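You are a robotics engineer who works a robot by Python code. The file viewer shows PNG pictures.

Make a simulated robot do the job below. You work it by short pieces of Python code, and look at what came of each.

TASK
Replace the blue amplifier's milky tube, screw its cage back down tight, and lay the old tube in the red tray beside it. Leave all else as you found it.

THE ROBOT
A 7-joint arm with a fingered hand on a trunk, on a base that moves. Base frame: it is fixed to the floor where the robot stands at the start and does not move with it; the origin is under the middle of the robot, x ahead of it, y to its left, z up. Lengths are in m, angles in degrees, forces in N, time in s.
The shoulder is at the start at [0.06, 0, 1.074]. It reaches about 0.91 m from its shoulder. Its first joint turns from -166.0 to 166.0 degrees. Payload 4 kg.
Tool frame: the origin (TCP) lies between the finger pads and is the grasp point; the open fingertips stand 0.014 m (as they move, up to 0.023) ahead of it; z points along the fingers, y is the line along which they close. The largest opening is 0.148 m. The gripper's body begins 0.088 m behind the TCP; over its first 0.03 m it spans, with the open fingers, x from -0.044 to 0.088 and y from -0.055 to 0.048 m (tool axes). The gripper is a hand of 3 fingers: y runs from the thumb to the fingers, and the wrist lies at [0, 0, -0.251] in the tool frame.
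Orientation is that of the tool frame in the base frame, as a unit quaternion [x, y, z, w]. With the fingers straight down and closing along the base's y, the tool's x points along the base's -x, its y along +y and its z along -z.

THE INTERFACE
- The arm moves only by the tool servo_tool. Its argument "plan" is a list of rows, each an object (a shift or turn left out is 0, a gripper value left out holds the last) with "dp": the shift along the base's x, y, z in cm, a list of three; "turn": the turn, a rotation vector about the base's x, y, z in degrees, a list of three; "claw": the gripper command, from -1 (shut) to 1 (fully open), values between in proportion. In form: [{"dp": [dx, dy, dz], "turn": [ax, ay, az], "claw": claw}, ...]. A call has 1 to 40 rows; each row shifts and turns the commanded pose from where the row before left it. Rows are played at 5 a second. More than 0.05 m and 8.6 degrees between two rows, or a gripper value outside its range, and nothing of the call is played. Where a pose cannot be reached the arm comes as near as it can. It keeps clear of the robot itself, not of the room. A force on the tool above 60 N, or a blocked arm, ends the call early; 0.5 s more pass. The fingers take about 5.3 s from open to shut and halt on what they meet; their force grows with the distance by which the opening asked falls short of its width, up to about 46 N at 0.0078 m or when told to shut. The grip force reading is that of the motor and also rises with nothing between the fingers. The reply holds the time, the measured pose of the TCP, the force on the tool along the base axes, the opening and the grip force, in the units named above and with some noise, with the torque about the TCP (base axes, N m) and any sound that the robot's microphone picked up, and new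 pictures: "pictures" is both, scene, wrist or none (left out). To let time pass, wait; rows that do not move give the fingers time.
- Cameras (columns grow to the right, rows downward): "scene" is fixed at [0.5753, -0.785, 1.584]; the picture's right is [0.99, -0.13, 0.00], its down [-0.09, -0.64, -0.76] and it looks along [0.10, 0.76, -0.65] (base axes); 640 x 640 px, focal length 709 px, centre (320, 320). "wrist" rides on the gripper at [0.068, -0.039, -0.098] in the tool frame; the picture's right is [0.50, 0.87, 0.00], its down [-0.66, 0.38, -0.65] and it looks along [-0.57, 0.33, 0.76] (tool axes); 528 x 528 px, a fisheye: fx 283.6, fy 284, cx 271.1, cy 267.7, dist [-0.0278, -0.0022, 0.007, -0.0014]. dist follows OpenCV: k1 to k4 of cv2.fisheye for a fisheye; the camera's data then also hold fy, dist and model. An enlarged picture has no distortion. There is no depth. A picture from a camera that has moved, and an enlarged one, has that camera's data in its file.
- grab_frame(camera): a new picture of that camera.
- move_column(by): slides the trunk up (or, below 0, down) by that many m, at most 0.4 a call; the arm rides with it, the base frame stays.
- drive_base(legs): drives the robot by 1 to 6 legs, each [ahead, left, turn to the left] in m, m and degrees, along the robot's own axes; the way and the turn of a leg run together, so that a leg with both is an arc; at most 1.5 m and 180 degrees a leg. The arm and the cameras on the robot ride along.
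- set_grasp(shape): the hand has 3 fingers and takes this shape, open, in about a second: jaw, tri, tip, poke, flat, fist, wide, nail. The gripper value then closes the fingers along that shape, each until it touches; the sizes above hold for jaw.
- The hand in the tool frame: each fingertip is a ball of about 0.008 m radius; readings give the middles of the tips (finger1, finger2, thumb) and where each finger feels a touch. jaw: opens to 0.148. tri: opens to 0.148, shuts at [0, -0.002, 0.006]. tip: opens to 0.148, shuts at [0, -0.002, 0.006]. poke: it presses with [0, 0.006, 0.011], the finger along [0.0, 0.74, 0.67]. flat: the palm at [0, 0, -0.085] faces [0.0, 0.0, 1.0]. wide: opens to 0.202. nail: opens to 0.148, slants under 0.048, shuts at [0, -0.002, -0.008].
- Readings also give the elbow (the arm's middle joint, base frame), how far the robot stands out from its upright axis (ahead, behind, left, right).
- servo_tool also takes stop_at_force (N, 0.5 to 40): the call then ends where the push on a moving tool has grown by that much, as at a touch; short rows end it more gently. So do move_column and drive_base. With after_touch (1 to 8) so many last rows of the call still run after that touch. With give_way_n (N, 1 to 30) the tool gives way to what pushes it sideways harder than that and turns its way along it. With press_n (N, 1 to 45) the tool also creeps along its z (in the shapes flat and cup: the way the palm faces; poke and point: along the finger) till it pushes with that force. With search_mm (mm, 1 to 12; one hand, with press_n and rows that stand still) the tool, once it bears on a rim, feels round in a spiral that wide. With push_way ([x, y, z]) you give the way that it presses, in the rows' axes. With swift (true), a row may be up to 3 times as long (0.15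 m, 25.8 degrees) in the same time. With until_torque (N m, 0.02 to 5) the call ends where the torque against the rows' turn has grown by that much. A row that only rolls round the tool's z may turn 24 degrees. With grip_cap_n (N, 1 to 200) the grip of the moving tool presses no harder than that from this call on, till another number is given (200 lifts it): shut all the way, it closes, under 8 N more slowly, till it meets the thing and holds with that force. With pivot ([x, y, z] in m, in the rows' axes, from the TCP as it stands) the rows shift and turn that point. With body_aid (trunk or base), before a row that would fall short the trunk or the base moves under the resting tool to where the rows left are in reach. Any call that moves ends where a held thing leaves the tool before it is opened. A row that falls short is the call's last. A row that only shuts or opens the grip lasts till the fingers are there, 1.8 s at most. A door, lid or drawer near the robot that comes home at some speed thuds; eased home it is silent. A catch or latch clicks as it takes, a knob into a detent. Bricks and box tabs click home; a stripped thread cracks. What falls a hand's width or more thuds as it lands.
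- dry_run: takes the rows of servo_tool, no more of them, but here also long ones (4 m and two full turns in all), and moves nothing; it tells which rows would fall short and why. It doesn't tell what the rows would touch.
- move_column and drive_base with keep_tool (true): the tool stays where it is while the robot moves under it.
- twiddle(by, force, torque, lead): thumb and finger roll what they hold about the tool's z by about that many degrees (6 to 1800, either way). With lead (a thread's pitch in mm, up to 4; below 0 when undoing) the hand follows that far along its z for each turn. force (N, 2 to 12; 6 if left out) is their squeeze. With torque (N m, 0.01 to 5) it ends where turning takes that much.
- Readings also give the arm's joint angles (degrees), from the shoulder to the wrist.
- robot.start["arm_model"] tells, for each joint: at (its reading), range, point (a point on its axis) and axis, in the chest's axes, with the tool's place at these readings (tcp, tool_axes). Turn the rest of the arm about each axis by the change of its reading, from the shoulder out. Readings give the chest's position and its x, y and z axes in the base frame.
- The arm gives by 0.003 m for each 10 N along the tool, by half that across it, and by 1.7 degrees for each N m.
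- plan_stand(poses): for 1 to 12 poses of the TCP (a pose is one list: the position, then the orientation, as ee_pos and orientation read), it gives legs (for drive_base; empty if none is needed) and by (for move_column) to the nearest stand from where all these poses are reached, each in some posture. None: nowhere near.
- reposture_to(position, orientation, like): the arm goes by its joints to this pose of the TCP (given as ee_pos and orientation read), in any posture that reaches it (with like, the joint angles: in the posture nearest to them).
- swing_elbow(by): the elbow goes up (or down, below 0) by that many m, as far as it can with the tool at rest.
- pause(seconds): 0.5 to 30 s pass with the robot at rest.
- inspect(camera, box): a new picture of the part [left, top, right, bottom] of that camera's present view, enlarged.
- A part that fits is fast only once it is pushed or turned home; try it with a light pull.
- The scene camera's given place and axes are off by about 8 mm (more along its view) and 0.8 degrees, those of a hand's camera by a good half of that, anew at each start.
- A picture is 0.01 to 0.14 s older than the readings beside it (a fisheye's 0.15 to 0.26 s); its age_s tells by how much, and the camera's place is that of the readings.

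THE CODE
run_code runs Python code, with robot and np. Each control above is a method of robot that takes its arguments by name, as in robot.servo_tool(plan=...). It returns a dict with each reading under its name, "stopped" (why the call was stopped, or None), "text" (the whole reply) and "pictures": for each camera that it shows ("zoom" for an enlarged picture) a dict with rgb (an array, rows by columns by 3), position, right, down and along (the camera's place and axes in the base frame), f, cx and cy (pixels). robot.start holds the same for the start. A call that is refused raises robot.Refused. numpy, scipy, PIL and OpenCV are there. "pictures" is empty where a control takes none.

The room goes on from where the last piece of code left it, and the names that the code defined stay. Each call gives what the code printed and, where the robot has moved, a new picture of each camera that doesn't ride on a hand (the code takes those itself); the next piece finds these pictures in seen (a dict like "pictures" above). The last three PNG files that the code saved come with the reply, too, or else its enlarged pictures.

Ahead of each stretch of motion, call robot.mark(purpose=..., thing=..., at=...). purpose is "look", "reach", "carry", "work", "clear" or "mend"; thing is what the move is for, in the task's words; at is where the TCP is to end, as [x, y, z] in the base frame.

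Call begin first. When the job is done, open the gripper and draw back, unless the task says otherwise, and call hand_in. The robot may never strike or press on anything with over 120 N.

Request:
begin()

```text
The code runs in /workdir/runs/start0.
time: 0.0
ee_pos: [0.3779, -0.1195, 1.1161]
orientation: [0.001, 1.0, 0.0, 0.0]
wrist_force: [-0.1, -0.7, 0.0]
wrist_torque: [-0.01, -0.02, 0.02]
opening: 0.1483
finger_force: 0.1
shape: jaw
fingertips: [[0.0713, 0.041, 0.0067], [-0.0708, 0.0412, 0.0056], [0.0, -0.0815, 0.0062]]
joint angles: [0.4, -3.5, -19.2, 107.8, -1.2, 75.5, -109.3]
elbow: [0.0729, -0.0148, 1.4097]
trunk travel left (down, up): [-0.509, 0.081]
robot x, y, heading: [0.0001, -0.002, 0.1]
stands out: [0.46, 0.285, 0.319, 0.261]
chest position: [-0.0003, 0.0, 1.0744]
chest axes: [[1.0, 0.0, 0.0], [0.0, 1.0, 0.0], [0.0, 0.0, 1.0]]
at 0 s; pictures: scene
```

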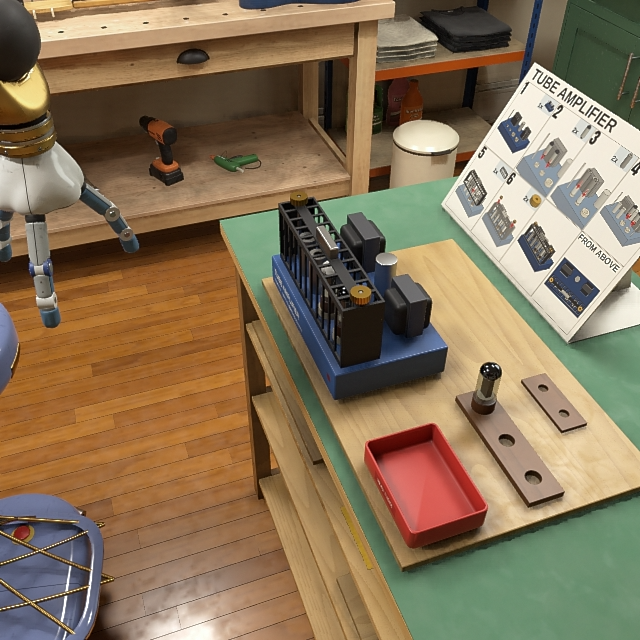

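```python
from PIL import Image
print(robot.start.keys())
print(robot.start['arm_model'])
def sv(p,name): Image.fromarray(np.asarray(p['rgb']).astype(np.uint8)).save(name)
def insp(cam,box,name):
    r=robot.inspect(camera=cam,box=box); p=r['pictures']['zoom']; sv(p,name); return p
z1=insp('scene',[440,60,640,340],'card.png')
z2=insp('scene',[250,180,470,400],'amp.png')
z3=insp('scene',[350,340,600,570],'rack.png')
for k,v in z2.items():
    if k!='rgb': print(k,v)
print(z2['rgb'].shape)
```

```text
dict_keys(['stopped', 'text', 'time', 'ee_pos', 'orientation', 'wrist_force', 'wrist_torque', 'opening', 'finger_force', 'shape', 'fingertips', 'joint angles', 'elbow', 'trunk travel left (down, up)', 'robot x, y, heading', 'stands out', 'chest position', 'chest axes', 'pictures', 'arm_model'])
{'at': [0.4, -3.54, -19.21, 107.81, -1.2, 75.54, -109.27], 'range': [[-164.0, 164.0], [-84.0, 118.0], [-147.0, 147.0], [2.0, 147.0], [-164.0, 164.0], [-115.0, 115.0], [-172.0, 172.0]], 'point': [[0.06, 0.0, -0.1617], [0.06, 0.0, 0.0002], [0.0538, 0.0, 0.101], [0.0736, -0.0122, 0.3383], [0.1765, -0.049, 0.3478], [0.3775, -0.1193, 0.2929], [0.3775, -0.1193, 0.2229]], 'axis': [[0.0, 0.0, -1.0], [0.0069, 1.0, 0.0], [-0.0617, 0.0004, 0.9981], [0.335, 0.942, 0.0203], [0.914, -0.3196, -0.2497], [0.3301, 0.9439, 0.0001], [0.0, 0.0001, -1.0]], 'slides': [False, False, False, False, False, False, False], 'tcp': [0.3775, -0.1193, 0.0422], 'tool_axes': [[-1.0, 0.0, 0.0], [0.0, 1.0, 0.0001], [0.0, 0.0001, -1.0]]}
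position [ 0.5753 -0.785   1.584 ]
right [ 0.9913 -0.1318  0.    ]
down [-0.0853 -0.6413 -0.7625]
along [ 0.1005  0.7559 -0.647 ]
f 2062.5
cx 203.6
cy 407.3
age_s 0.049
(640, 640, 3)
at 0 s; pictures: card.png, amp.png, rack.png
```

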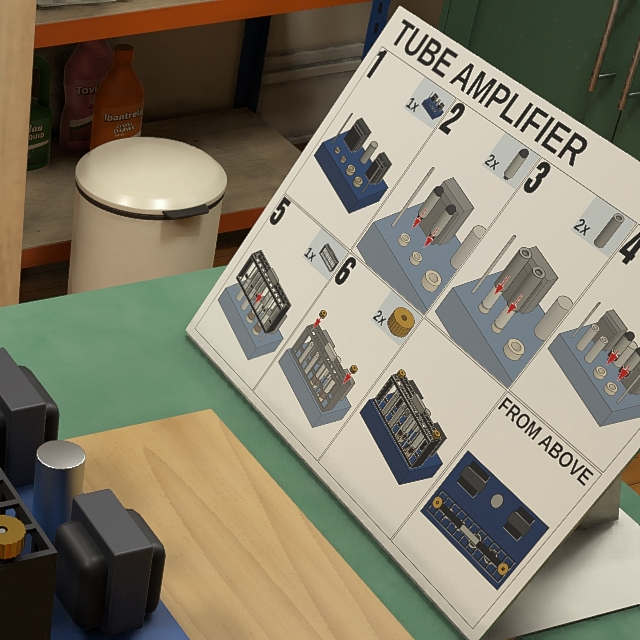

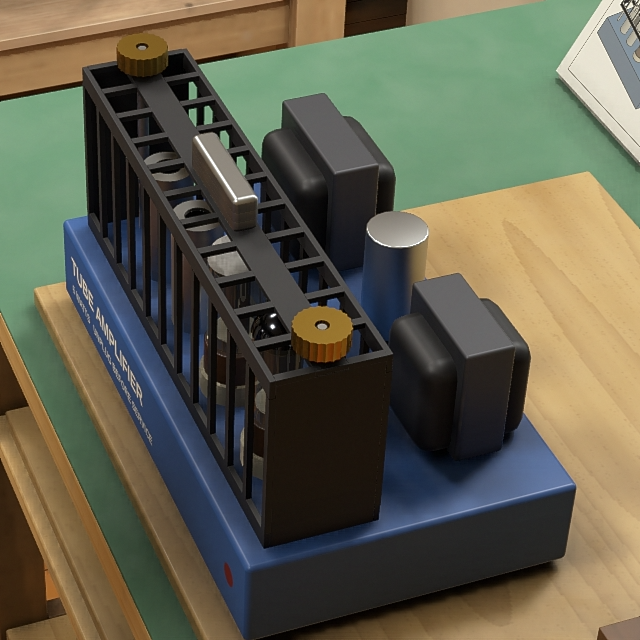

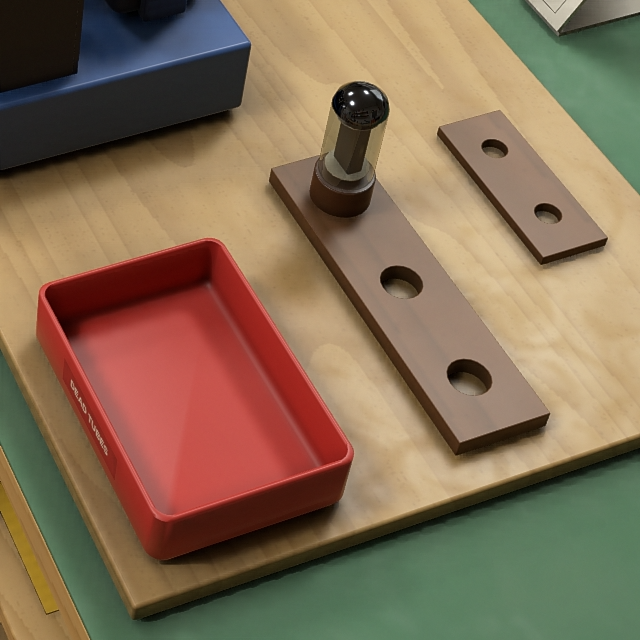

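```python
a=insp('scene',[490,85,600,195],'c1.png')
b=insp('scene',[540,130,640,240],'c2.png')
w=robot.grab_frame(camera='wrist')['pictures']['wrist']; sv(w,'w.png')
print({k:v for k,v in w.items() if k!='rgb'})
```

```text
{'position': array([ 0.3091, -0.1587,  1.2135]), 'right': array([-5.010e-01,  8.654e-01,  6.000e-04]), 'down': array([0.6549, 0.3786, 0.6541]), 'along': array([ 0.5659,  0.3281, -0.7564]), 'f': 283.6, 'cx': 271.1, 'cy': 267.7, 'fy': 284.0, 'dist': array([-0.0278, -0.0022,  0.007 , -0.0014]), 'model': 'fisheye', 'age_s': 0.25}
at 0 s; pictures: c1.png, c2.png, w.png
```

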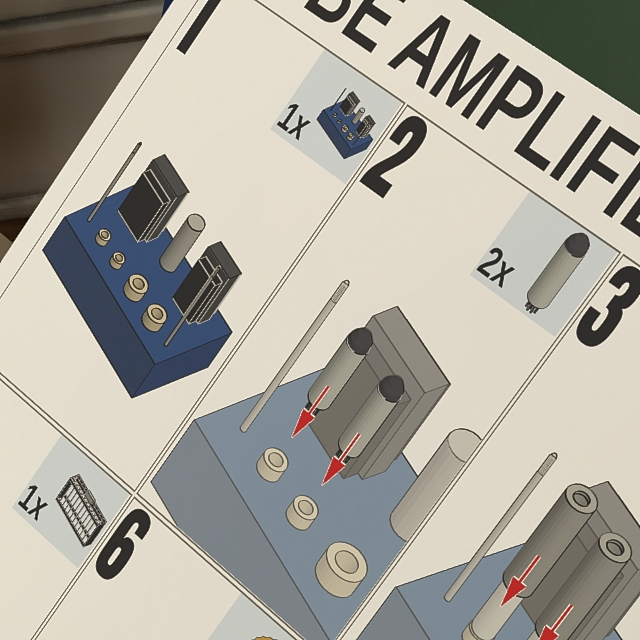

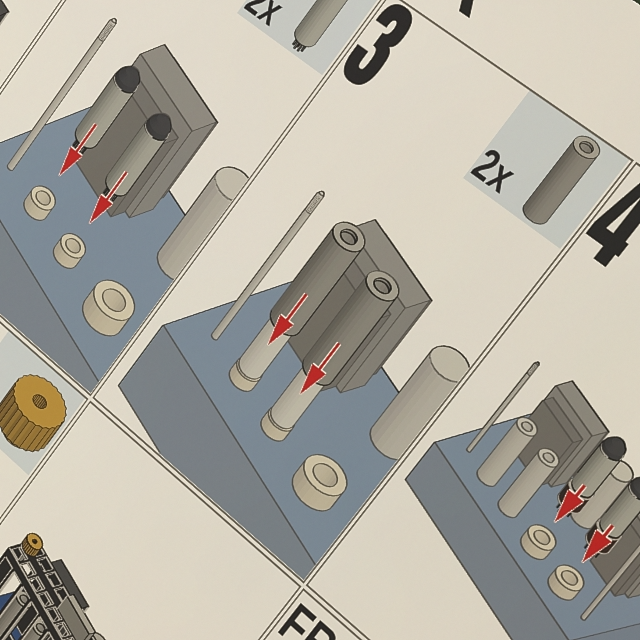

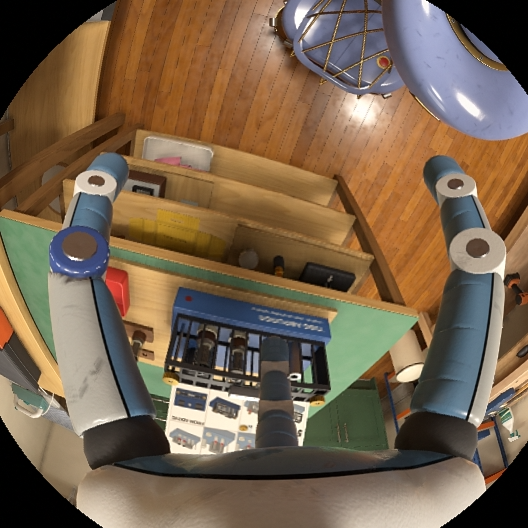

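```python
a=insp('scene',[265,185,372,292],'a1.png')
b=insp('scene',[295,260,402,367],'a2.png')
c=insp('scene',[440,340,540,440],'a3.png')
```

```text
at 0 s; pictures: a1.png, a2.png, a3.png
```

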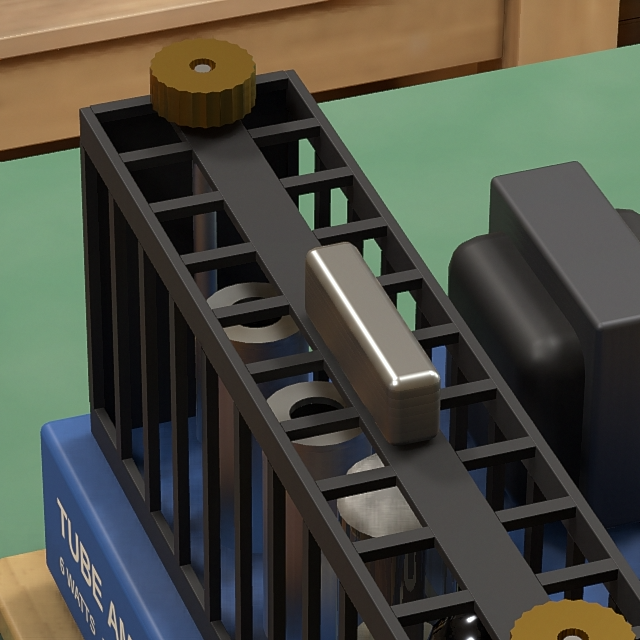

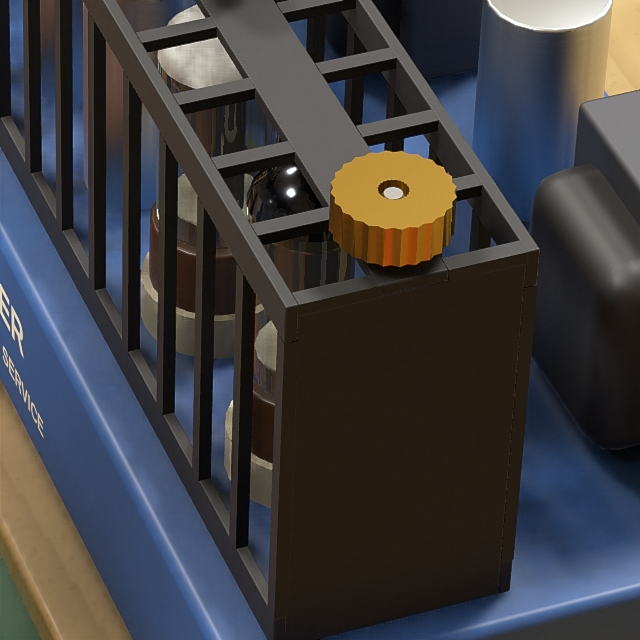

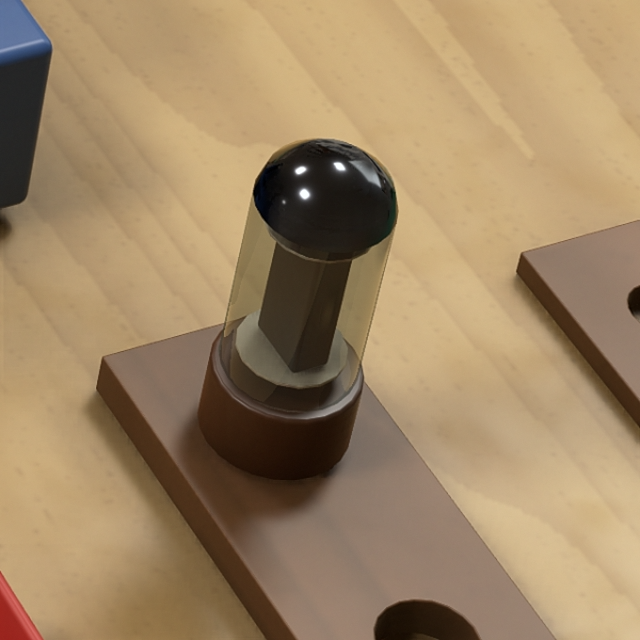

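```python
w1=insp('wrist',[155,270,345,460],'w1.png')
w2=insp('wrist',[155,300,255,400],'w2.png')
w3=insp('wrist',[95,270,195,370],'w3.png')
print({k:v for k,v in w1.items() if k!='rgb'}, w1['rgb'].shape)
```

```text
{'position': array([ 0.3091, -0.1587,  1.2135]), 'right': array([-5.010e-01,  8.654e-01,  6.000e-04]), 'down': array([0.6549, 0.3786, 0.6541]), 'along': array([ 0.5659,  0.3281, -0.7564]), 'f': 598.5, 'cx': 327.4, 'cy': -5.0, 'age_s': 0.25} (528, 528, 3)
at 0 s; pictures: w1.png, w2.png, w3.png
```

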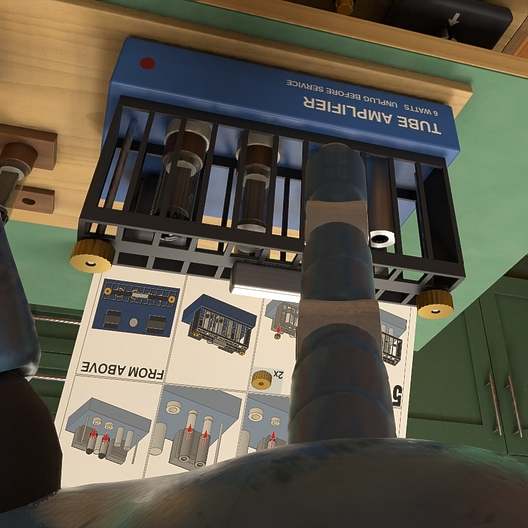

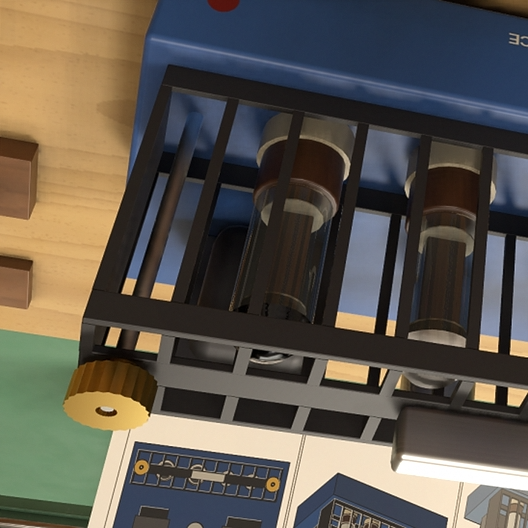

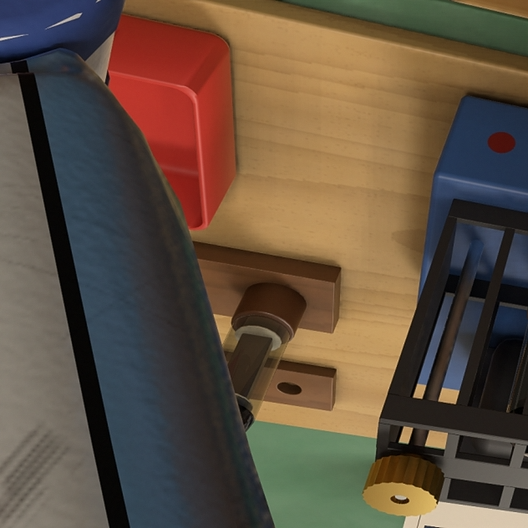

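```python
import cv2
from scipy.spatial.transform import Rotation as R
a1,a2,a3=a,b,c
def ray(p,u,v):
    if p.get('model')=='fisheye':
        K=np.array([[p['f'],0,p['cx']],[0,p['fy'],p['cy']],[0,0,1.]])
        x,y=cv2.fisheye.undistortPoints(np.array([[[u,v]]],float),K,np.array(p['dist'],float))[0,0]
    else:
        x=(u-p['cx'])/p['f']; y=(v-p['cy'])/p['f']
    d=x*np.array(p['right'])+y*np.array(p['down'])+np.array(p['along'])
    return np.array(p['position'],float), d/np.linalg.norm(d)
def tri(*rs):
    A=np.zeros((3,3));B=np.zeros(3)
    for o,d in rs:
        M=np.eye(3)-np.outer(d,d);A+=M;B+=M@o
    X=np.linalg.solve(A,B)
    return X.round(4),[round(float(np.linalg.norm(np.cross(X-o,d))),4) for o,d in rs]
def onz(p,u,v,z):
    o,d=ray(p,u,v); return (o+d*(z-o[2])/d[2]).round(4)
def proj(p,X):
    d=np.array(X,float)-p['position']; x,y,z=d@p['right'],d@p['down'],d@p['along']
    if p.get('model')=='fisheye':
        K=np.array([[p['f'],0,p['cx']],[0,p['fy'],p['cy']],[0,0,1.]])
        return cv2.fisheye.distortPoints(np.array([[[x/z,y/z]]]),K,np.array(p['dist'],float))[0,0]
    return np.array([p['cx']+p['f']*x/z,p['cy']+p['f']*y/z])
print('nutA',tri(ray(a2,394,191),ray(w2,106,410)))
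print('nutB',tri(ray(a1,202,66),ray(w1,435,311)))
print('cage top near front',tri(ray(a2,287,308),ray(w2,82,317)))
print('cage top far front',tri(ray(a1,80,108),ray(w1,466,277)))
print('cage bot near front',tri(ray(z2,265,546),ray(w2,168,65)))
print('lamp',tri(ray(z2,229,574),ray(w1,148,63)))
print('rack corner',tri(ray(a3,103,357),ray(w3,338,281)))
print('rack2 corner',tri(ray(a3,522,253),ray(w3,335,378)))
print('rack2 hole',tri(ray(z3,495,148),ray(w3,289,388)))
```

```text
nutA (array([ 0.7181, -0.0982,  1.0352]), [0.001, 0.001])
nutB (array([0.6663, 0.1396, 1.0368]), [0.0022, 0.0022])
cage top near front (array([ 0.6927, -0.1168,  1.0213]), [0.0012, 0.0012])
cage top far front (array([0.6357, 0.1469, 1.0226]), [0.0023, 0.0023])
cage bot near front (array([ 0.692 , -0.1162,  0.9231]), [0.0016, 0.0016])
lamp (array([ 0.6771, -0.106 ,  0.8974]), [0.0013, 0.0013])
rack corner (array([ 0.8485, -0.1426,  0.8763]), [0.0006, 0.0006])
rack2 corner (array([ 0.9502, -0.1209,  0.8737]), [0.0002, 0.0002])
rack2 hole (array([ 0.9737, -0.142 ,  0.8748]), [0.0002, 0.0002])
at 0 s; pictures: none, as the robot has not moved
```

```python
S=robot.start['pictures']['scene']
zb=0.866
print('board',[onz(S,*q,zb) for q in [(262,279),(452,239),(404,566),(639,488)]])
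print('table',[onz(S,*q,0.85) for q in [(219,220),(400,635),(440,178)]])
print('rack2 holes',onz(z3,495,148,0.8745),onz(z3,547,213,0.8745), 'dia',np.linalg.norm(onz(z3,482,148,0.8745)-onz(z3,508,148,0.8745)))
print('rack2 corners',[onz(z3,*q,0.8745) for q in [(439,127),(499,110),(607,238),(543,258)]])
print('rack holes',onz(z3,401,282,0.877),onz(z3,470,377,0.877),'dia',np.linalg.norm(onz(z3,381,282,0.877)-onz(z3,422,282,0.877)))
print('rack corners',[onz(z3,*q,0.877) for q in [(271,168),(459,443),(550,414)]])
print('tray rim',[onz(z3,*q,0.90) for q in [(37,285),(218,236),(357,457),(160,522)]])
print('tray bottom',[onz(z3,*q,0.866) for q in [(37,340),(340,502),(158,562)]])
zc=1.022
print('cage top',onz(a2,287,308,zc),onz(a2,540,249,zc),onz(a1,80,108,zc),onz(a1,294,70,zc))
print('nut dia',np.linalg.norm(onz(a2,331,192,1.035)-onz(a2,457,192,1.035)))
print('handle',tri(ray(a1,385,388),ray(w2,391,466)))
for z in (1.04,1.045): print([onz(a1,*q,z) for q in [(305,250),(350,241),(439,374),(388,386)]])
print('handle bottom',onz(a1,390,445,zc),onz(a1,438,436,zc))
print('amp top',[onz(z2,*q,0.921) for q in [(65,222),(247,566),(576,484)]])
print('card',[onz(S,*q,0.85) for q in [(441,207),(568,343),(639,323)]])
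print('spare',tri(ray(a3,326,190),ray(w3,233,410)))
```

```text
board [array([0.6043, 0.1722, 0.866 ]), array([0.9534, 0.2469, 0.866 ]), array([ 0.7237, -0.3772,  0.866 ]), array([ 1.0319, -0.3125,  0.866 ])]
table [array([0.5363, 0.3921, 0.85  ]), array([ 0.7052, -0.4454,  0.85  ]), array([0.9991, 0.4951, 0.85  ])]
rack2 holes [ 0.9741 -0.1414  0.8745] [ 0.9836 -0.1903  0.8745] dia 0.014128340313002101
rack2 corners [array([ 0.9495, -0.122 ,  0.8745]), array([ 0.9871, -0.1136,  0.8745]), array([ 1.0075, -0.2109,  0.8745]), array([ 0.9695, -0.2195,  0.8745])]
rack holes [ 0.8914 -0.2271  0.877 ] [ 0.9047 -0.2878  0.877 ] dia 0.020577900767571107
rack corners [array([ 0.8484, -0.1422,  0.877 ]), array([ 0.8862, -0.323 ,  0.877 ]), array([ 0.9342, -0.3132,  0.877 ])]
tray rim [array([ 0.7056, -0.2238,  0.9   ]), array([ 0.8005, -0.2048,  0.9   ]), array([ 0.8287, -0.3392,  0.9   ]), array([ 0.7345, -0.3598,  0.9   ])]
tray bottom [array([ 0.7058, -0.2303,  0.866 ]), array([ 0.826 , -0.3393,  0.866 ]), array([ 0.7369, -0.3583,  0.866 ])]
cage top [ 0.6931 -0.116   1.022 ] [ 0.7491 -0.1037  1.022 ] [0.6361 0.1524 1.022 ] [0.6924 0.1639 1.022 ]
nut dia 0.026419689627245814
handle (array([ 0.6906, -0.0121,  1.0434]), [0.0002, 0.0002])
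[array([0.6809, 0.0517, 1.04  ]), array([0.6919, 0.0542, 1.04  ]), array([ 0.7043, -0.003 ,  1.04  ]), array([ 0.6922, -0.0062,  1.04  ])]
[array([0.6799, 0.044 , 1.045 ]), array([0.6908, 0.0464, 1.045 ]), array([ 0.7031, -0.0102,  1.045 ]), array([ 0.6911, -0.0133,  1.045 ])]
handle bottom [ 0.6932 -0.0037  1.022 ] [ 0.7046 -0.0017  1.022 ]
amp top [array([0.6229, 0.1575, 0.921 ]), array([ 0.6832, -0.1238,  0.921 ]), array([ 0.8466, -0.0897,  0.921 ])]
card [array([0.971 , 0.3822, 0.85  ]), array([ 1.061 , -0.0321,  0.85  ]), array([ 1.1918, -0.0017,  0.85  ])]
spare (array([ 0.8802, -0.164 ,  0.9416]), [0.0015, 0.0015])
at 0 s; pictures: none, as the robot has not moved
```

```python
th=np.radians(12.1); U=np.array([np.cos(th),np.sin(th),0]); V=np.array([-np.sin(th),np.cos(th),0]); Z=np.array([0,0,1.])
def uv(X): X=np.array(X,float); return np.array([X@U,X@V,X[2]]).round(4)
def xy(u,v,z): return u*U+v*V+z*Z
R0=R.from_matrix(np.array([V,U,-Z]).T); q0=R0.as_quat()
print('base front',[onz(S,103,560,z) for z in (0.15,0.25,0.35)], 'chest',[onz(S,20,345,z) for z in (0.8,0.9,1.0)])
print('base tri',tri(ray(S,22,533),ray(w,384,62)))
print('shelf',[uv(onz(S,*q,z)) for q,z in [((258,497),0),((219,220),0.85),((400,635),0.85)]])
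P=[[0.718,-0.098,1.035],[0.666,0.141,1.035],[0.692,0.021,1.17],[0.974,-0.141,0.885],[0.9836,-0.19,0.885],[0.9836,-0.19,1.0],[0.88,-0.165,0.93],[0.767,-0.282,0.9],list(xy(0.89,-0.123,1.15)),list(xy(0.89,-0.123,0.98))]
r=robot.plan_stand(poses=[[float(x) for x in list(p)+list(q0)] for p in P]); print(r['text'])
sv(insp('scene',[0,60,200,340],'hand.png'),'hand.png')
_=insp('wrist',[240,0,528,200],'base.png')
```

```text
base front [array([0.2081, 0.1326, 0.15  ]), array([0.2337, 0.0686, 0.25  ]), array([0.2593, 0.0046, 0.35  ])] chest [array([0.2007, 0.133 , 0.8   ]), array([0.2485, 0.0159, 0.9   ]), array([ 0.2963, -0.1012,  1.    ])]
base tri (array([0.0824, 0.113 , 0.3132]), [0.0029, 0.0029])
shelf [array([0.6249, 0.2382, 0.    ]), array([0.6066, 0.271 , 0.85  ]), array([ 0.5962, -0.5833,  0.85  ])]
legs: [[0.375, -0.075, 0.0]]
by: 0.0
at 0 s; pictures: scene, hand.png, base.png
```

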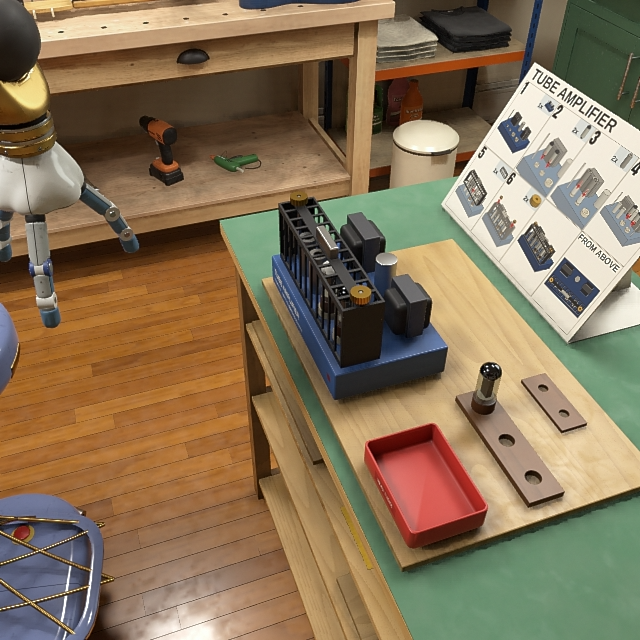

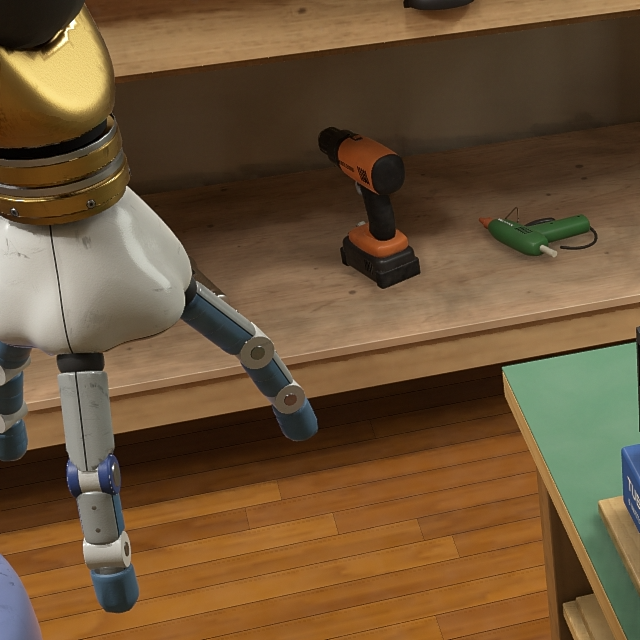

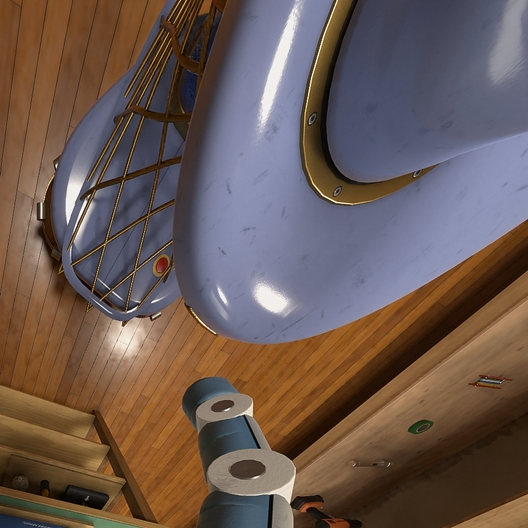

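```python
tgt=xy(0.28,-0.23,0)[:2]-np.array([0.0,-0.002]); h=np.radians(6.05)
leg=np.array([[np.cos(h),np.sin(h)],[-np.sin(h),np.cos(h)]])@tgt
robot.mark(purpose='reach',thing='cage nut (right)',at=[float(x) for x in xy(0.658,-0.348,1.116)])
r=robot.drive_base(legs=[[float(leg[0]),float(leg[1]),12.0]]); print(r['text'])
last=r
print(uv(r['ee_pos']), uv(list(r['robot x, y, heading'][:2])+[0]))
wb=robot.grab_frame(camera='wrist')['pictures']['wrist']; sv(wb,'w.png')
```

```text
time: 3.0
ee_pos: [0.7131, -0.2025, 1.1165]
orientation: [-0.104, 0.995, 0.0, 0.0]
wrist_force: [-0.4, -0.1, 0.6]
wrist_torque: [-0.01, 0.03, -0.03]
opening: 0.1483
finger_force: 0.1
shape: jaw
fingertips: [[0.0713, 0.041, 0.0067], [-0.0708, 0.0412, 0.0056], [0.0, -0.0815, 0.0062]]
joint angles: [0.4, -3.5, -19.2, 107.8, -1.2, 75.5, -109.3]
elbow: [0.396, -0.1619, 1.4095]
trunk travel left (down, up): [-0.509, 0.081]
robot x, y, heading: [0.3167, -0.1647, 11.8]
stands out: [0.46, 0.324, 0.32, 0.317]
chest position: [0.3189, -0.1644, 1.0742]
chest axes: [[0.9784, 0.2067, 0.0001], [-0.2067, 0.9784, -0.0001], [-0.0001, 0.0001, 1.0]]
[ 0.6548 -0.3475  1.1165] [ 0.2751 -0.2274  0.    ]
at 3 s; pictures: scene, w.png
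```

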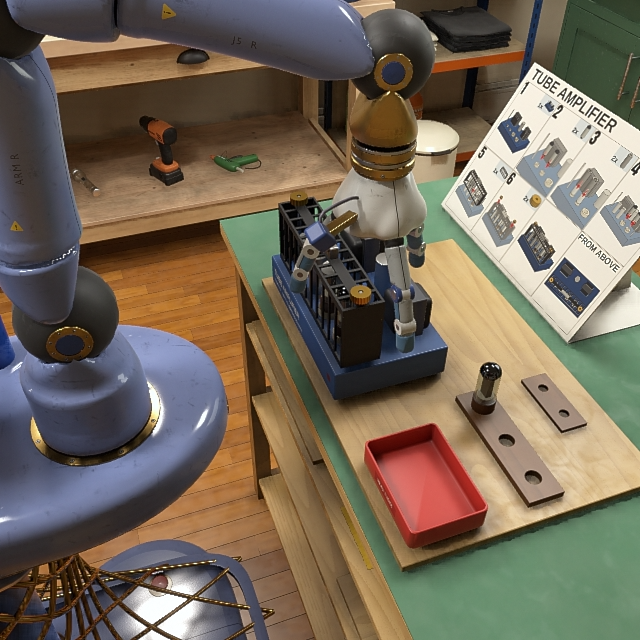

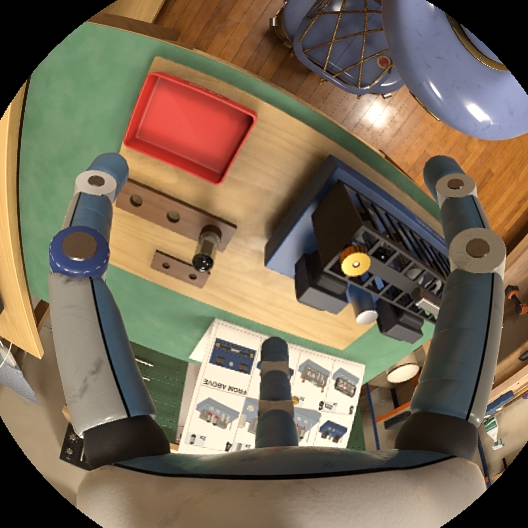

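```python
wb1=insp('wrist',[310,215,410,315],'wb1.png')
wb2=insp('wrist',[140,190,245,295],'wb2.png')
wb3=insp('wrist',[115,55,265,205],'wb3.png')
def tag(p,rr):
    p['ee']=np.array(rr['ee_pos']); p['q']=np.array(rr['orientation']); return p
for p in (w,w1,w2,w3): tag(p,robot.start)
for p in (wb,wb1,wb2,wb3): tag(p,last)
print(last['orientation'],last['ee_pos'])
print(robot.grab_frame(camera='wrist').keys())
```

```text
[-0.104, 0.995, 0.0, 0.0] [0.7131, -0.2025, 1.1165]
dict_keys(['stopped', 'text', 'taken', 'pictures'])
at 3 s; pictures: wb1.png, wb2.png, wb3.png
```

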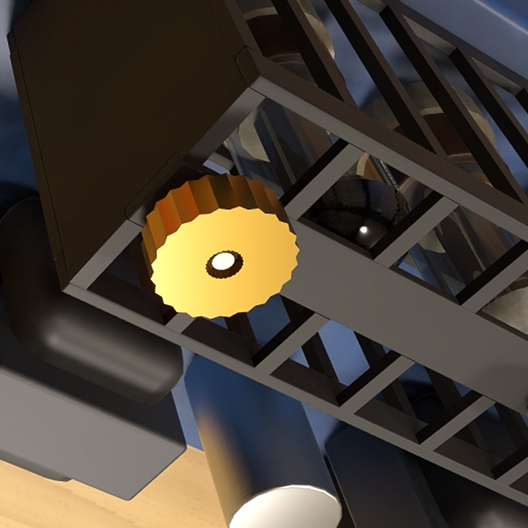

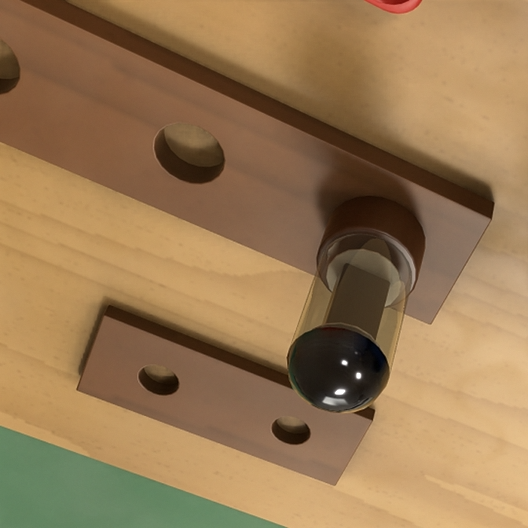

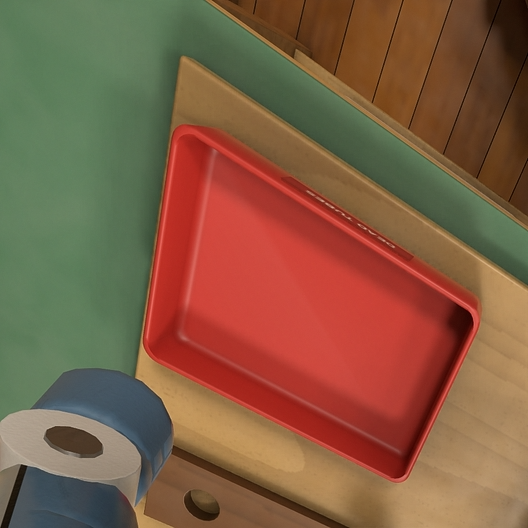

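```python
print('nutA',tri(ray(a2,394,190),ray(w2,106,411),ray(wb1,224.5,264)), tri(ray(w2,106,411),ray(wb1,224.5,264)))
def cl(o): return float(np.clip(2*o/0.148-1,-1,1))
def rows_to(pts,Rt=None,open_to=None,step=0.03,start=None,rnd=0.03,Rs=None,claw_from=0.0,nmin=1,turn_span=(0,1)):
    p0=np.array(last['ee_pos'] if start is None else start,float)
    P=[p0]+[np.array(p,float) for p in pts]
    path=[P[0]]
    for i in range(1,len(P)-1):
        a_,b_,c_=P[i-1],P[i],P[i+1]
        la,lc=np.linalg.norm(a_-b_),np.linalg.norm(c_-b_)
        rr=min(rnd,la/2,lc/2)
        s,e=b_+(a_-b_)/la*rr,b_+(c_-b_)/lc*rr
        for t in np.linspace(0,1,12): path.append((1-t)**2*s+2*t*(1-t)*b_+t*t*e)
    path.append(P[-1]); path=np.array(path)
    s=np.r_[0,np.cumsum(np.linalg.norm(np.diff(path,axis=0),axis=1))]; L=s[-1]
    Rc=R.from_quat(last['orientation']) if Rs is None else Rs
    rv=np.zeros(3) if Rt is None else (Rt*Rc.inv()).as_rotvec(degrees=True)
    n0=max(L/step,np.linalg.norm(rv)/7.5/(turn_span[1]-turn_span[0]),nmin); n=int(np.ceil(n0))
    wts=np.ones(n) if n<2 else np.r_[0.5,np.ones(n-1),0.5]
    f=np.r_[0,np.cumsum(wts)]/wts.sum()
    Q=np.array([np.interp(f*L,s,path[:,k]) for k in range(3)]).T
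    g=np.clip((f-turn_span[0])/(turn_span[1]-turn_span[0]),0,1)
    rows=[]
    for i in range(len(wts)):
        row={'dp':[float(x) for x in (Q[i+1]-Q[i])*100],'turn':[float(x) for x in rv*(g[i+1]-g[i])]}
        if open_to is not None and f[i+1]>claw_from: row['claw']=cl(open_to)
        rows.append(row)
    return rows
def show(r):
    skip=('chest','stands out','elbow','robot x','shape')
    print('\n'.join(l for l in r['text'].split('\n') if not l.startswith(skip))); print('uv',uv(r['ee_pos']),'rot err',(R.from_quat(r['orientation'])*R0.inv()).as_rotvec(degrees=True).round(2),'stopped',r['stopped']); print('--')
def servo(rows,**k):
    global last
    last=robot.servo_tool(plan=rows,**k); show(last); return last
def mark(p,t,at): robot.mark(purpose=p,thing=t,at=[float(x) for x in at])
def wz(box,name): return tag(insp('wrist',box,name),last)
def wf(name='w.png'):
    p=robot.grab_frame(camera='wrist')['pictures']['wrist']; sv(p,name); return tag(p,last)
def around(cam,X,half,name):
    p=S if cam=='scene' else robot.grab_frame(camera='wrist')['pictures']['wrist']
    c=proj(p,X); n=p['rgb'].shape[0]; c=np.clip(c,half,n-half)
    return tag(insp(cam,[int(c[0]-half),int(c[1]-half),int(c[0]-half)+2*half,int(c[1]-half)+2*half],name),last)
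T=np.array([0.718,-0.098,1.068])
mark('reach','cage nut (right)',T)
last=robot.set_grasp(shape='tip'); show(last)
servo(rows_to([T+[0,-0.005,0.03],T],R0,open_to=0.046))
wc=wf()
wc1=around('wrist',[0.718,-0.098,1.035],70,'wc1.png')
sc1=around('scene',[0.718,-0.098,1.05],55,'sc1.png')
```

```text
nutA (array([ 0.7178, -0.0989,  1.0351]), [0.0018, 0.0003, 0.0016]) (array([ 0.7177, -0.0992,  1.0342]), [0.0008, 0.0008])
time: 3.9
ee_pos: [0.7129, -0.2025, 1.1164]
orientation: [-0.104, 0.995, 0.0, 0.0]
wrist_force: [0.1, 0.7, -0.1]
wrist_torque: [0.03, 0.01, 0.0]
opening: 0.1483
finger_force: 0.0
fingertips: [[0.0713, 0.041, 0.0067], [-0.0708, 0.0412, 0.0056], [0.0, -0.0815, 0.0062]]
joint angles: [0.4, -3.5, -19.2, 107.8, -1.2, 75.5, -109.3]
trunk travel left (down, up): [-0.509, 0.081]
uv [ 0.6546 -0.3474  1.1164] rot err [ 0.   -0.   89.83] stopped None
--
time: 7.0
ee_pos: [0.7176, -0.0979, 1.0666]
orientation: [0.628, 0.778, -0.001, 0.0]
wrist_force: [0.5, 0.6, 0.1]
wrist_torque: [-0.01, -0.05, -0.02]
opening: 0.0458
finger_force: 0.0
fingertips: [[0.0275, 0.0159, 0.0063], [-0.0273, 0.0166, 0.0061], [-0.0004, -0.0297, 0.0064]]
joint angles: [-4.4, -0.5, -7.2, 113.5, -0.1, 67.2, -3.0]
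joints allow a turn about the tool's z of: [170.0, -170.0]
trunk travel left (down, up): [-0.509, 0.081]
uv [ 0.6811 -0.2461  1.0666] rot err [-0.09  0.07  0.08] stopped None
--
at 7 s; pictures: scene, w.png, wc1.png, sc1.png
```

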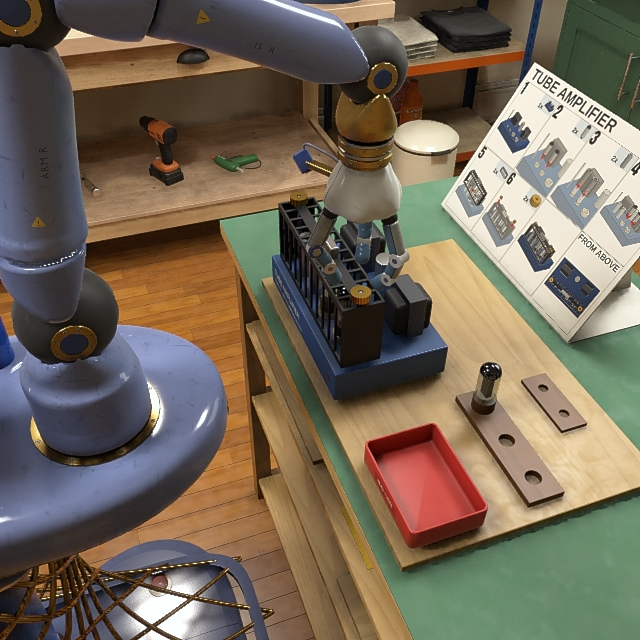

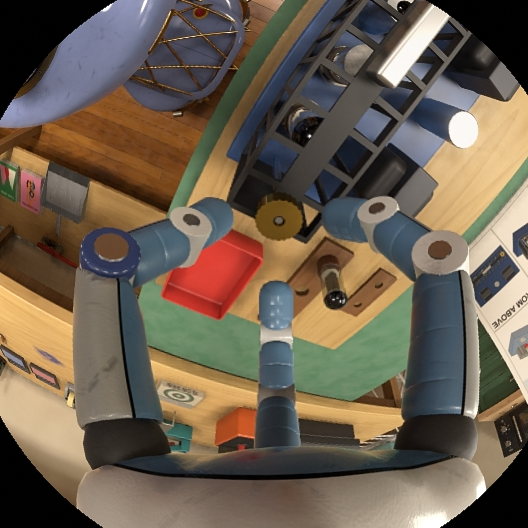

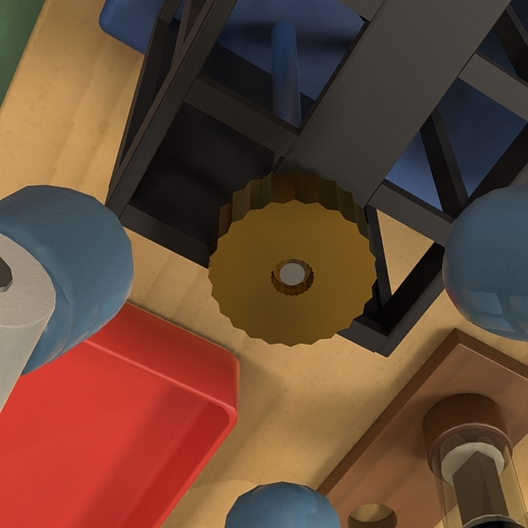

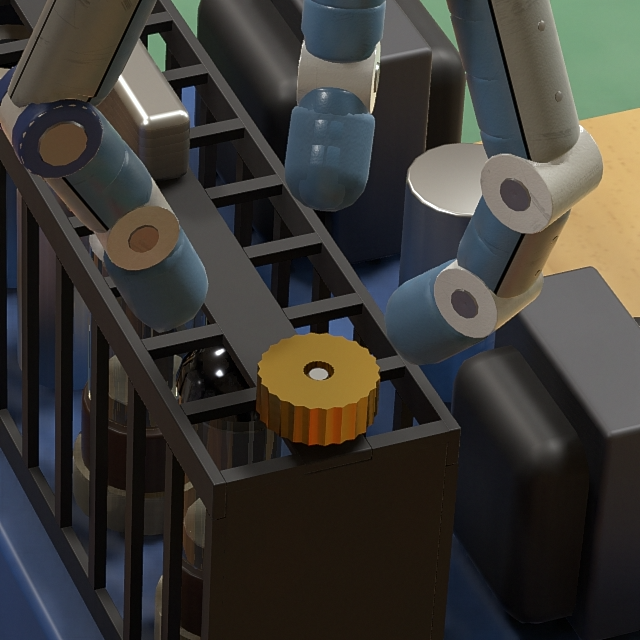

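```python
wc2=wz([285,230,400,345],'wc2.png')
wc3=wz([300,0,490,190],'wc3.png')
def tips(rr): return np.array(rr['ee_pos'])+R.from_quat(rr['orientation']).apply(np.array(rr['fingertips']))
im=np.array(sc1['rgb']).copy()
for t in tips(last):
    c=proj(sc1,t); rad=0.008*sc1['f']/((t-sc1['position'])@sc1['along']); print(c,rad, proj(wc1,t),proj(wc,t))
    cv2.circle(im,tuple(int(round(x)) for x in c),int(rad),(255,0,0),1)
Image.fromarray(im).save('ov.png')
rc=last
```

```text
[339.96909701 196.49851059] 36.814827589789175 [483.82777836 278.80263493] [332.96692488 222.65911888]
[444.13936459 339.82421266] 38.503886933463754 [266.97414959 544.95285307] [271.87081848 298.45697484]
[189.69498618 312.64558682] 38.16798215834151 [ 54.01102678 287.61605249] [211.69617883 225.0454756 ]
at 7 s; pictures: wc2.png, wc3.png, ov.png
```

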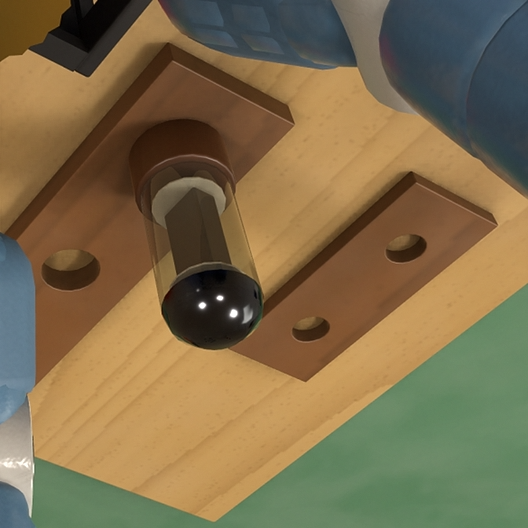

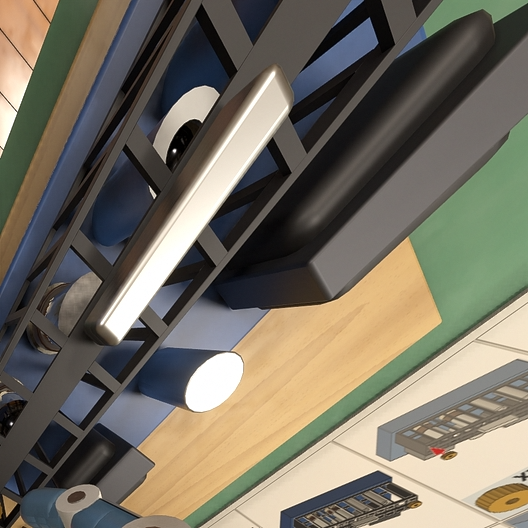

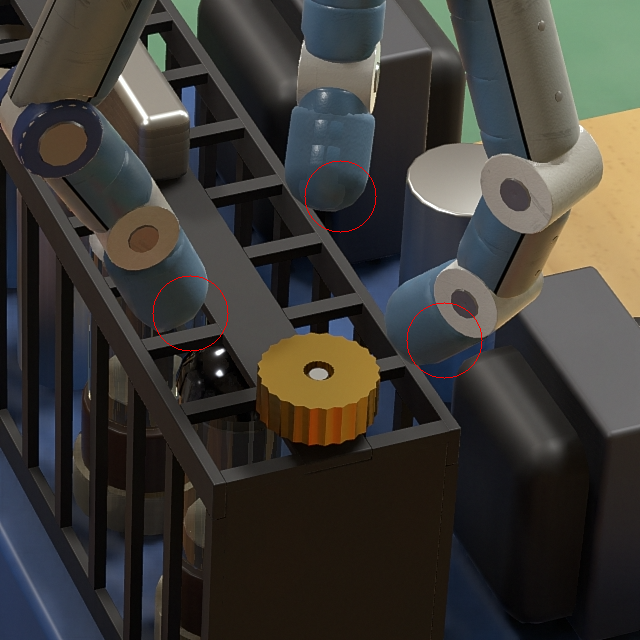

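```python
from scipy.optimize import least_squares
OBS={
'nutA':[(sc1,318.5,370),(wb1,224.5,264),(wc1,292.5,277),(w2,106,411)],
'cnf':[(a2,287,308),(wb1,261,77),(w2,82,317)],
'cnb':[(a2,540,249),(wb1,61,291),(wc1,386,357)],
'cff':[(a1,80,108),(w1,466,277)],
'rf':[(a3,103,357),(wb2,491,217),(wc2,171,56),(w3,338,281)],
'rb':[(wb2,431,324),(wc2,294,124)],
'rh2':[(z3,401,282),(wb2,189,153),(wc2,71,269)],
'rh3':[(z3,470,377),(wb3,201,504)],
'h1':[(z3,495,148),(wb2,291,430),(wc2,406,248),(w3,289,388)],
'h2':[(z3,547,213),(wb2,159,380),(wc2,310,329)],
'k1':[(z3,499,110),(wb2,336,485),(wc2,497,224)],
'k2':[(z3,607,238),(wb2,78,389),(wc2,306,382)],
'k3':[(a3,522,253),(wb2,373,419),(wc2,414,180),(w3,335,378)],
'k4':[(z3,543,258),(wb2,106,315)],
'cap':[(z2,397.5,229.5),(wc3,214.5,381.5),(wb,367,317)],
'nutB':[(a1,202,65),(w1,435,311)],
'lamp':[(z2,229,574),(w1,148,63)],
'b1':[(z2,588,172),(wc3,441,321)],
'b2':[(z3,133,608),(wb3,183,57)],
}
tp=tips(rc)
KNOWN=[(sc1,324,174,tp[0],0.001),(sc1,425,325,tp[1],0.001),(sc1,168,291,tp[2],0.001),(wc1,510,268,tp[0],0.001),(wc1,283,538,tp[1],0.001),(wc1,67,265,tp[2],0.001)]
def isS(p): return np.linalg.norm(np.array(p['position'])-S['position'])<1e-3
CAL=np.zeros(12)
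def cor(p,c=None):
    c=CAL if c is None else c
    c=c[:6] if isS(p) else c[6:12]
    M=np.array([p['right'],p['down'],p['along']],float).T
    q=dict(p); q['position']=np.array(p['position'])+M@c[:3]
    M=M@R.from_rotvec(c[3:]).as_matrix(); q['right'],q['down'],q['along']=M.T
    return q
def res1(p,u,v,X,c,sig=None):
    q=cor(p,c); o,d=ray(q,u,v); e=(X-o)-((X-o)@d)*d
    e1=np.cross(q['down'],d); e1/=np.linalg.norm(e1); e2=np.cross(d,e1)
    s=np.hypot(0.0003,np.linalg.norm(X-o)*np.hypot(1.2/p['f'],0 if isS(p) else 0.001)) if sig is None else sig
    return [e@e1/s,e@e2/s]
def BA(verbose=True):
    global CAL,PT
    names=list(OBS); x0=np.r_[CAL,np.concatenate([tri(*[ray(cor(p),u,v) for p,u,v in OBS[n]])[0] for n in names])]
    pri=np.array([.005,.005,.008,.009,.009,.009,.003,.003,.004,.005,.005,.005])
    def f(x):
        out=list(x[:12]/pri)
        for i,n in enumerate(names):
            for p,u,v in OBS[n]: out+=res1(p,u,v,x[12+3*i:15+3*i],x[:12])
        for p,u,v,X,s in KNOWN: out+=res1(p,u,v,X,x[:12],s)
        return np.array(out)
    s=least_squares(f,x0,loss='soft_l1',x_scale=0.001); CAL=s.x[:12]
    C=np.sqrt(np.diag(np.linalg.inv(s.jac.T@s.jac)))
    PT={n:s.x[12+3*i:15+3*i] for i,n in enumerate(names)}
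    print('cal',(CAL*1000).round(1),'rms',np.sqrt(np.mean(s.fun**2)).round(2),'max',np.abs(s.fun).max().round(1))
    if verbose:
        for i,n in enumerate(names): print(n,PT[n].round(4),uv(PT[n]),(C[12+3*i:15+3*i]*1000).round(1))
        print('known',s.fun[-2*len(KNOWN):].round(1))
BA()
```

```text
cal [ 4.2 -1.3  6.9 -6.1 -0.6 -3.9 -2.4  2.2  1.9  4.5  0.   0.3] rms 0.46 max 1.3
nutA [ 0.7213 -0.099   1.032 ] [ 0.6845 -0.248   1.032 ] [0.4 0.4 0.8]
cnf [ 0.6961 -0.1181  1.0184] [ 0.6559 -0.2614  1.0184] [0.6 0.8 1.1]
cnb [ 0.7519 -0.1056  1.018 ] [ 0.7131 -0.2609  1.018 ] [0.4 0.4 0.8]
cff [0.6386 0.1446 1.0186] [0.6548 0.0075 1.0186] [1.3 2.  1.7]
rf [ 0.851  -0.1452  0.8744] [ 0.8016 -0.3203  0.8744] [0.7 0.6 1.7]
rb [ 0.898  -0.1355  0.8763] [ 0.8496 -0.3207  0.8763] [1.3 0.6 2.2]
rh2 [ 0.8938 -0.2291  0.8755] [ 0.8259 -0.4114  0.8755] [0.9 0.7 1.7]
rh3 [ 0.9071 -0.2893  0.8756] [ 0.8263 -0.473   0.8756] [1.4 1.2 2.2]
h1 [ 0.9756 -0.1438  0.8726] [ 0.9238 -0.3451  0.8726] [1.4 0.7 1.9]
h2 [ 0.9853 -0.1921  0.873 ] [ 0.9232 -0.3944  0.873 ] [1.4 0.7 2. ]
k1 [ 0.9885 -0.116   0.8729] [ 0.9422 -0.3207  0.8729] [1.6 0.7 2.1]
k2 [ 1.0095 -0.2118  0.8727] [ 0.9427 -0.4187  0.8727] [1.6 0.8 2. ]
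k3 [ 0.9515 -0.124   0.8719] [ 0.9043 -0.3206  0.8719] [1.2 0.7 1.9]
k4 [ 0.973  -0.2191  0.8707] [ 0.9054 -0.4182  0.8707] [1.7 1.  2.3]
cap [0.786  0.039  0.9776] [ 0.7767 -0.1266  0.9776] [1.3 2.4 2.4]
nutB [0.669  0.1372 1.0331] [ 0.6828 -0.0061  1.0331] [1.3 1.9 1.7]
lamp [ 0.6813 -0.1074  0.8939] [ 0.6436 -0.2478  0.8939] [0.9 1.3 1.6]
b1 [0.9485 0.2261 0.8723] [0.9748 0.0223 0.8723] [3.7 6.4 5.4]
b2 [ 0.7256 -0.3786  0.8625] [ 0.6301 -0.5223  0.8625] [0.9 1.4 2. ]
known [ 0.5  0.3  1.  -0.9  1.2  0.2 -0.4 -0.6 -0.  -0.2  0.4  0.9]
at 7 s; pictures: none, as the robot has not moved
```

```python
T=np.array([0.7213,-0.099,1.0345])
mark('reach','cage nut (right)',T)
servo(rows_to([T+[0,0,0.012],T],R0,open_to=0.036,step=0.01),stop_at_force=5)
wd1=around('wrist',PT['nutA'],70,'wd1.png')
sd1=around('scene',PT['nutA'],55,'sd1.png')
print(proj(cor(wd1),PT['nutA']),[proj(cor(wd1),t) for t in tips(last)])
```

```text
time: 8.7
ee_pos: [0.7214, -0.0983, 1.035]
orientation: [0.627, 0.779, -0.001, 0.0]
wrist_force: [-0.2, -0.2, 0.3]
wrist_torque: [-0.01, -0.02, -0.01]
opening: 0.0347
finger_force: 0.0
fingertips: [[0.0222, 0.013, 0.0058], [-0.0217, 0.0127, 0.0055], [0.0006, -0.0256, 0.0057]]
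joint angles: [-4.0, 1.9, -7.4, 116.9, 0.2, 61.5, -3.8]
joints allow a turn about the tool's z of: [170.0, -160.0]
trunk travel left (down, up): [-0.509, 0.081]
uv [ 0.6848 -0.2473  1.035 ] rot err [-0.09  0.07  0.24] stopped None
--
[285.10320749 255.83664433] [array([481.22621016, 152.40626194]), array([287.45384482, 383.35710125]), array([103.93979252, 148.35099601])]
at 9 s; pictures: scene, wd1.png, sd1.png
```

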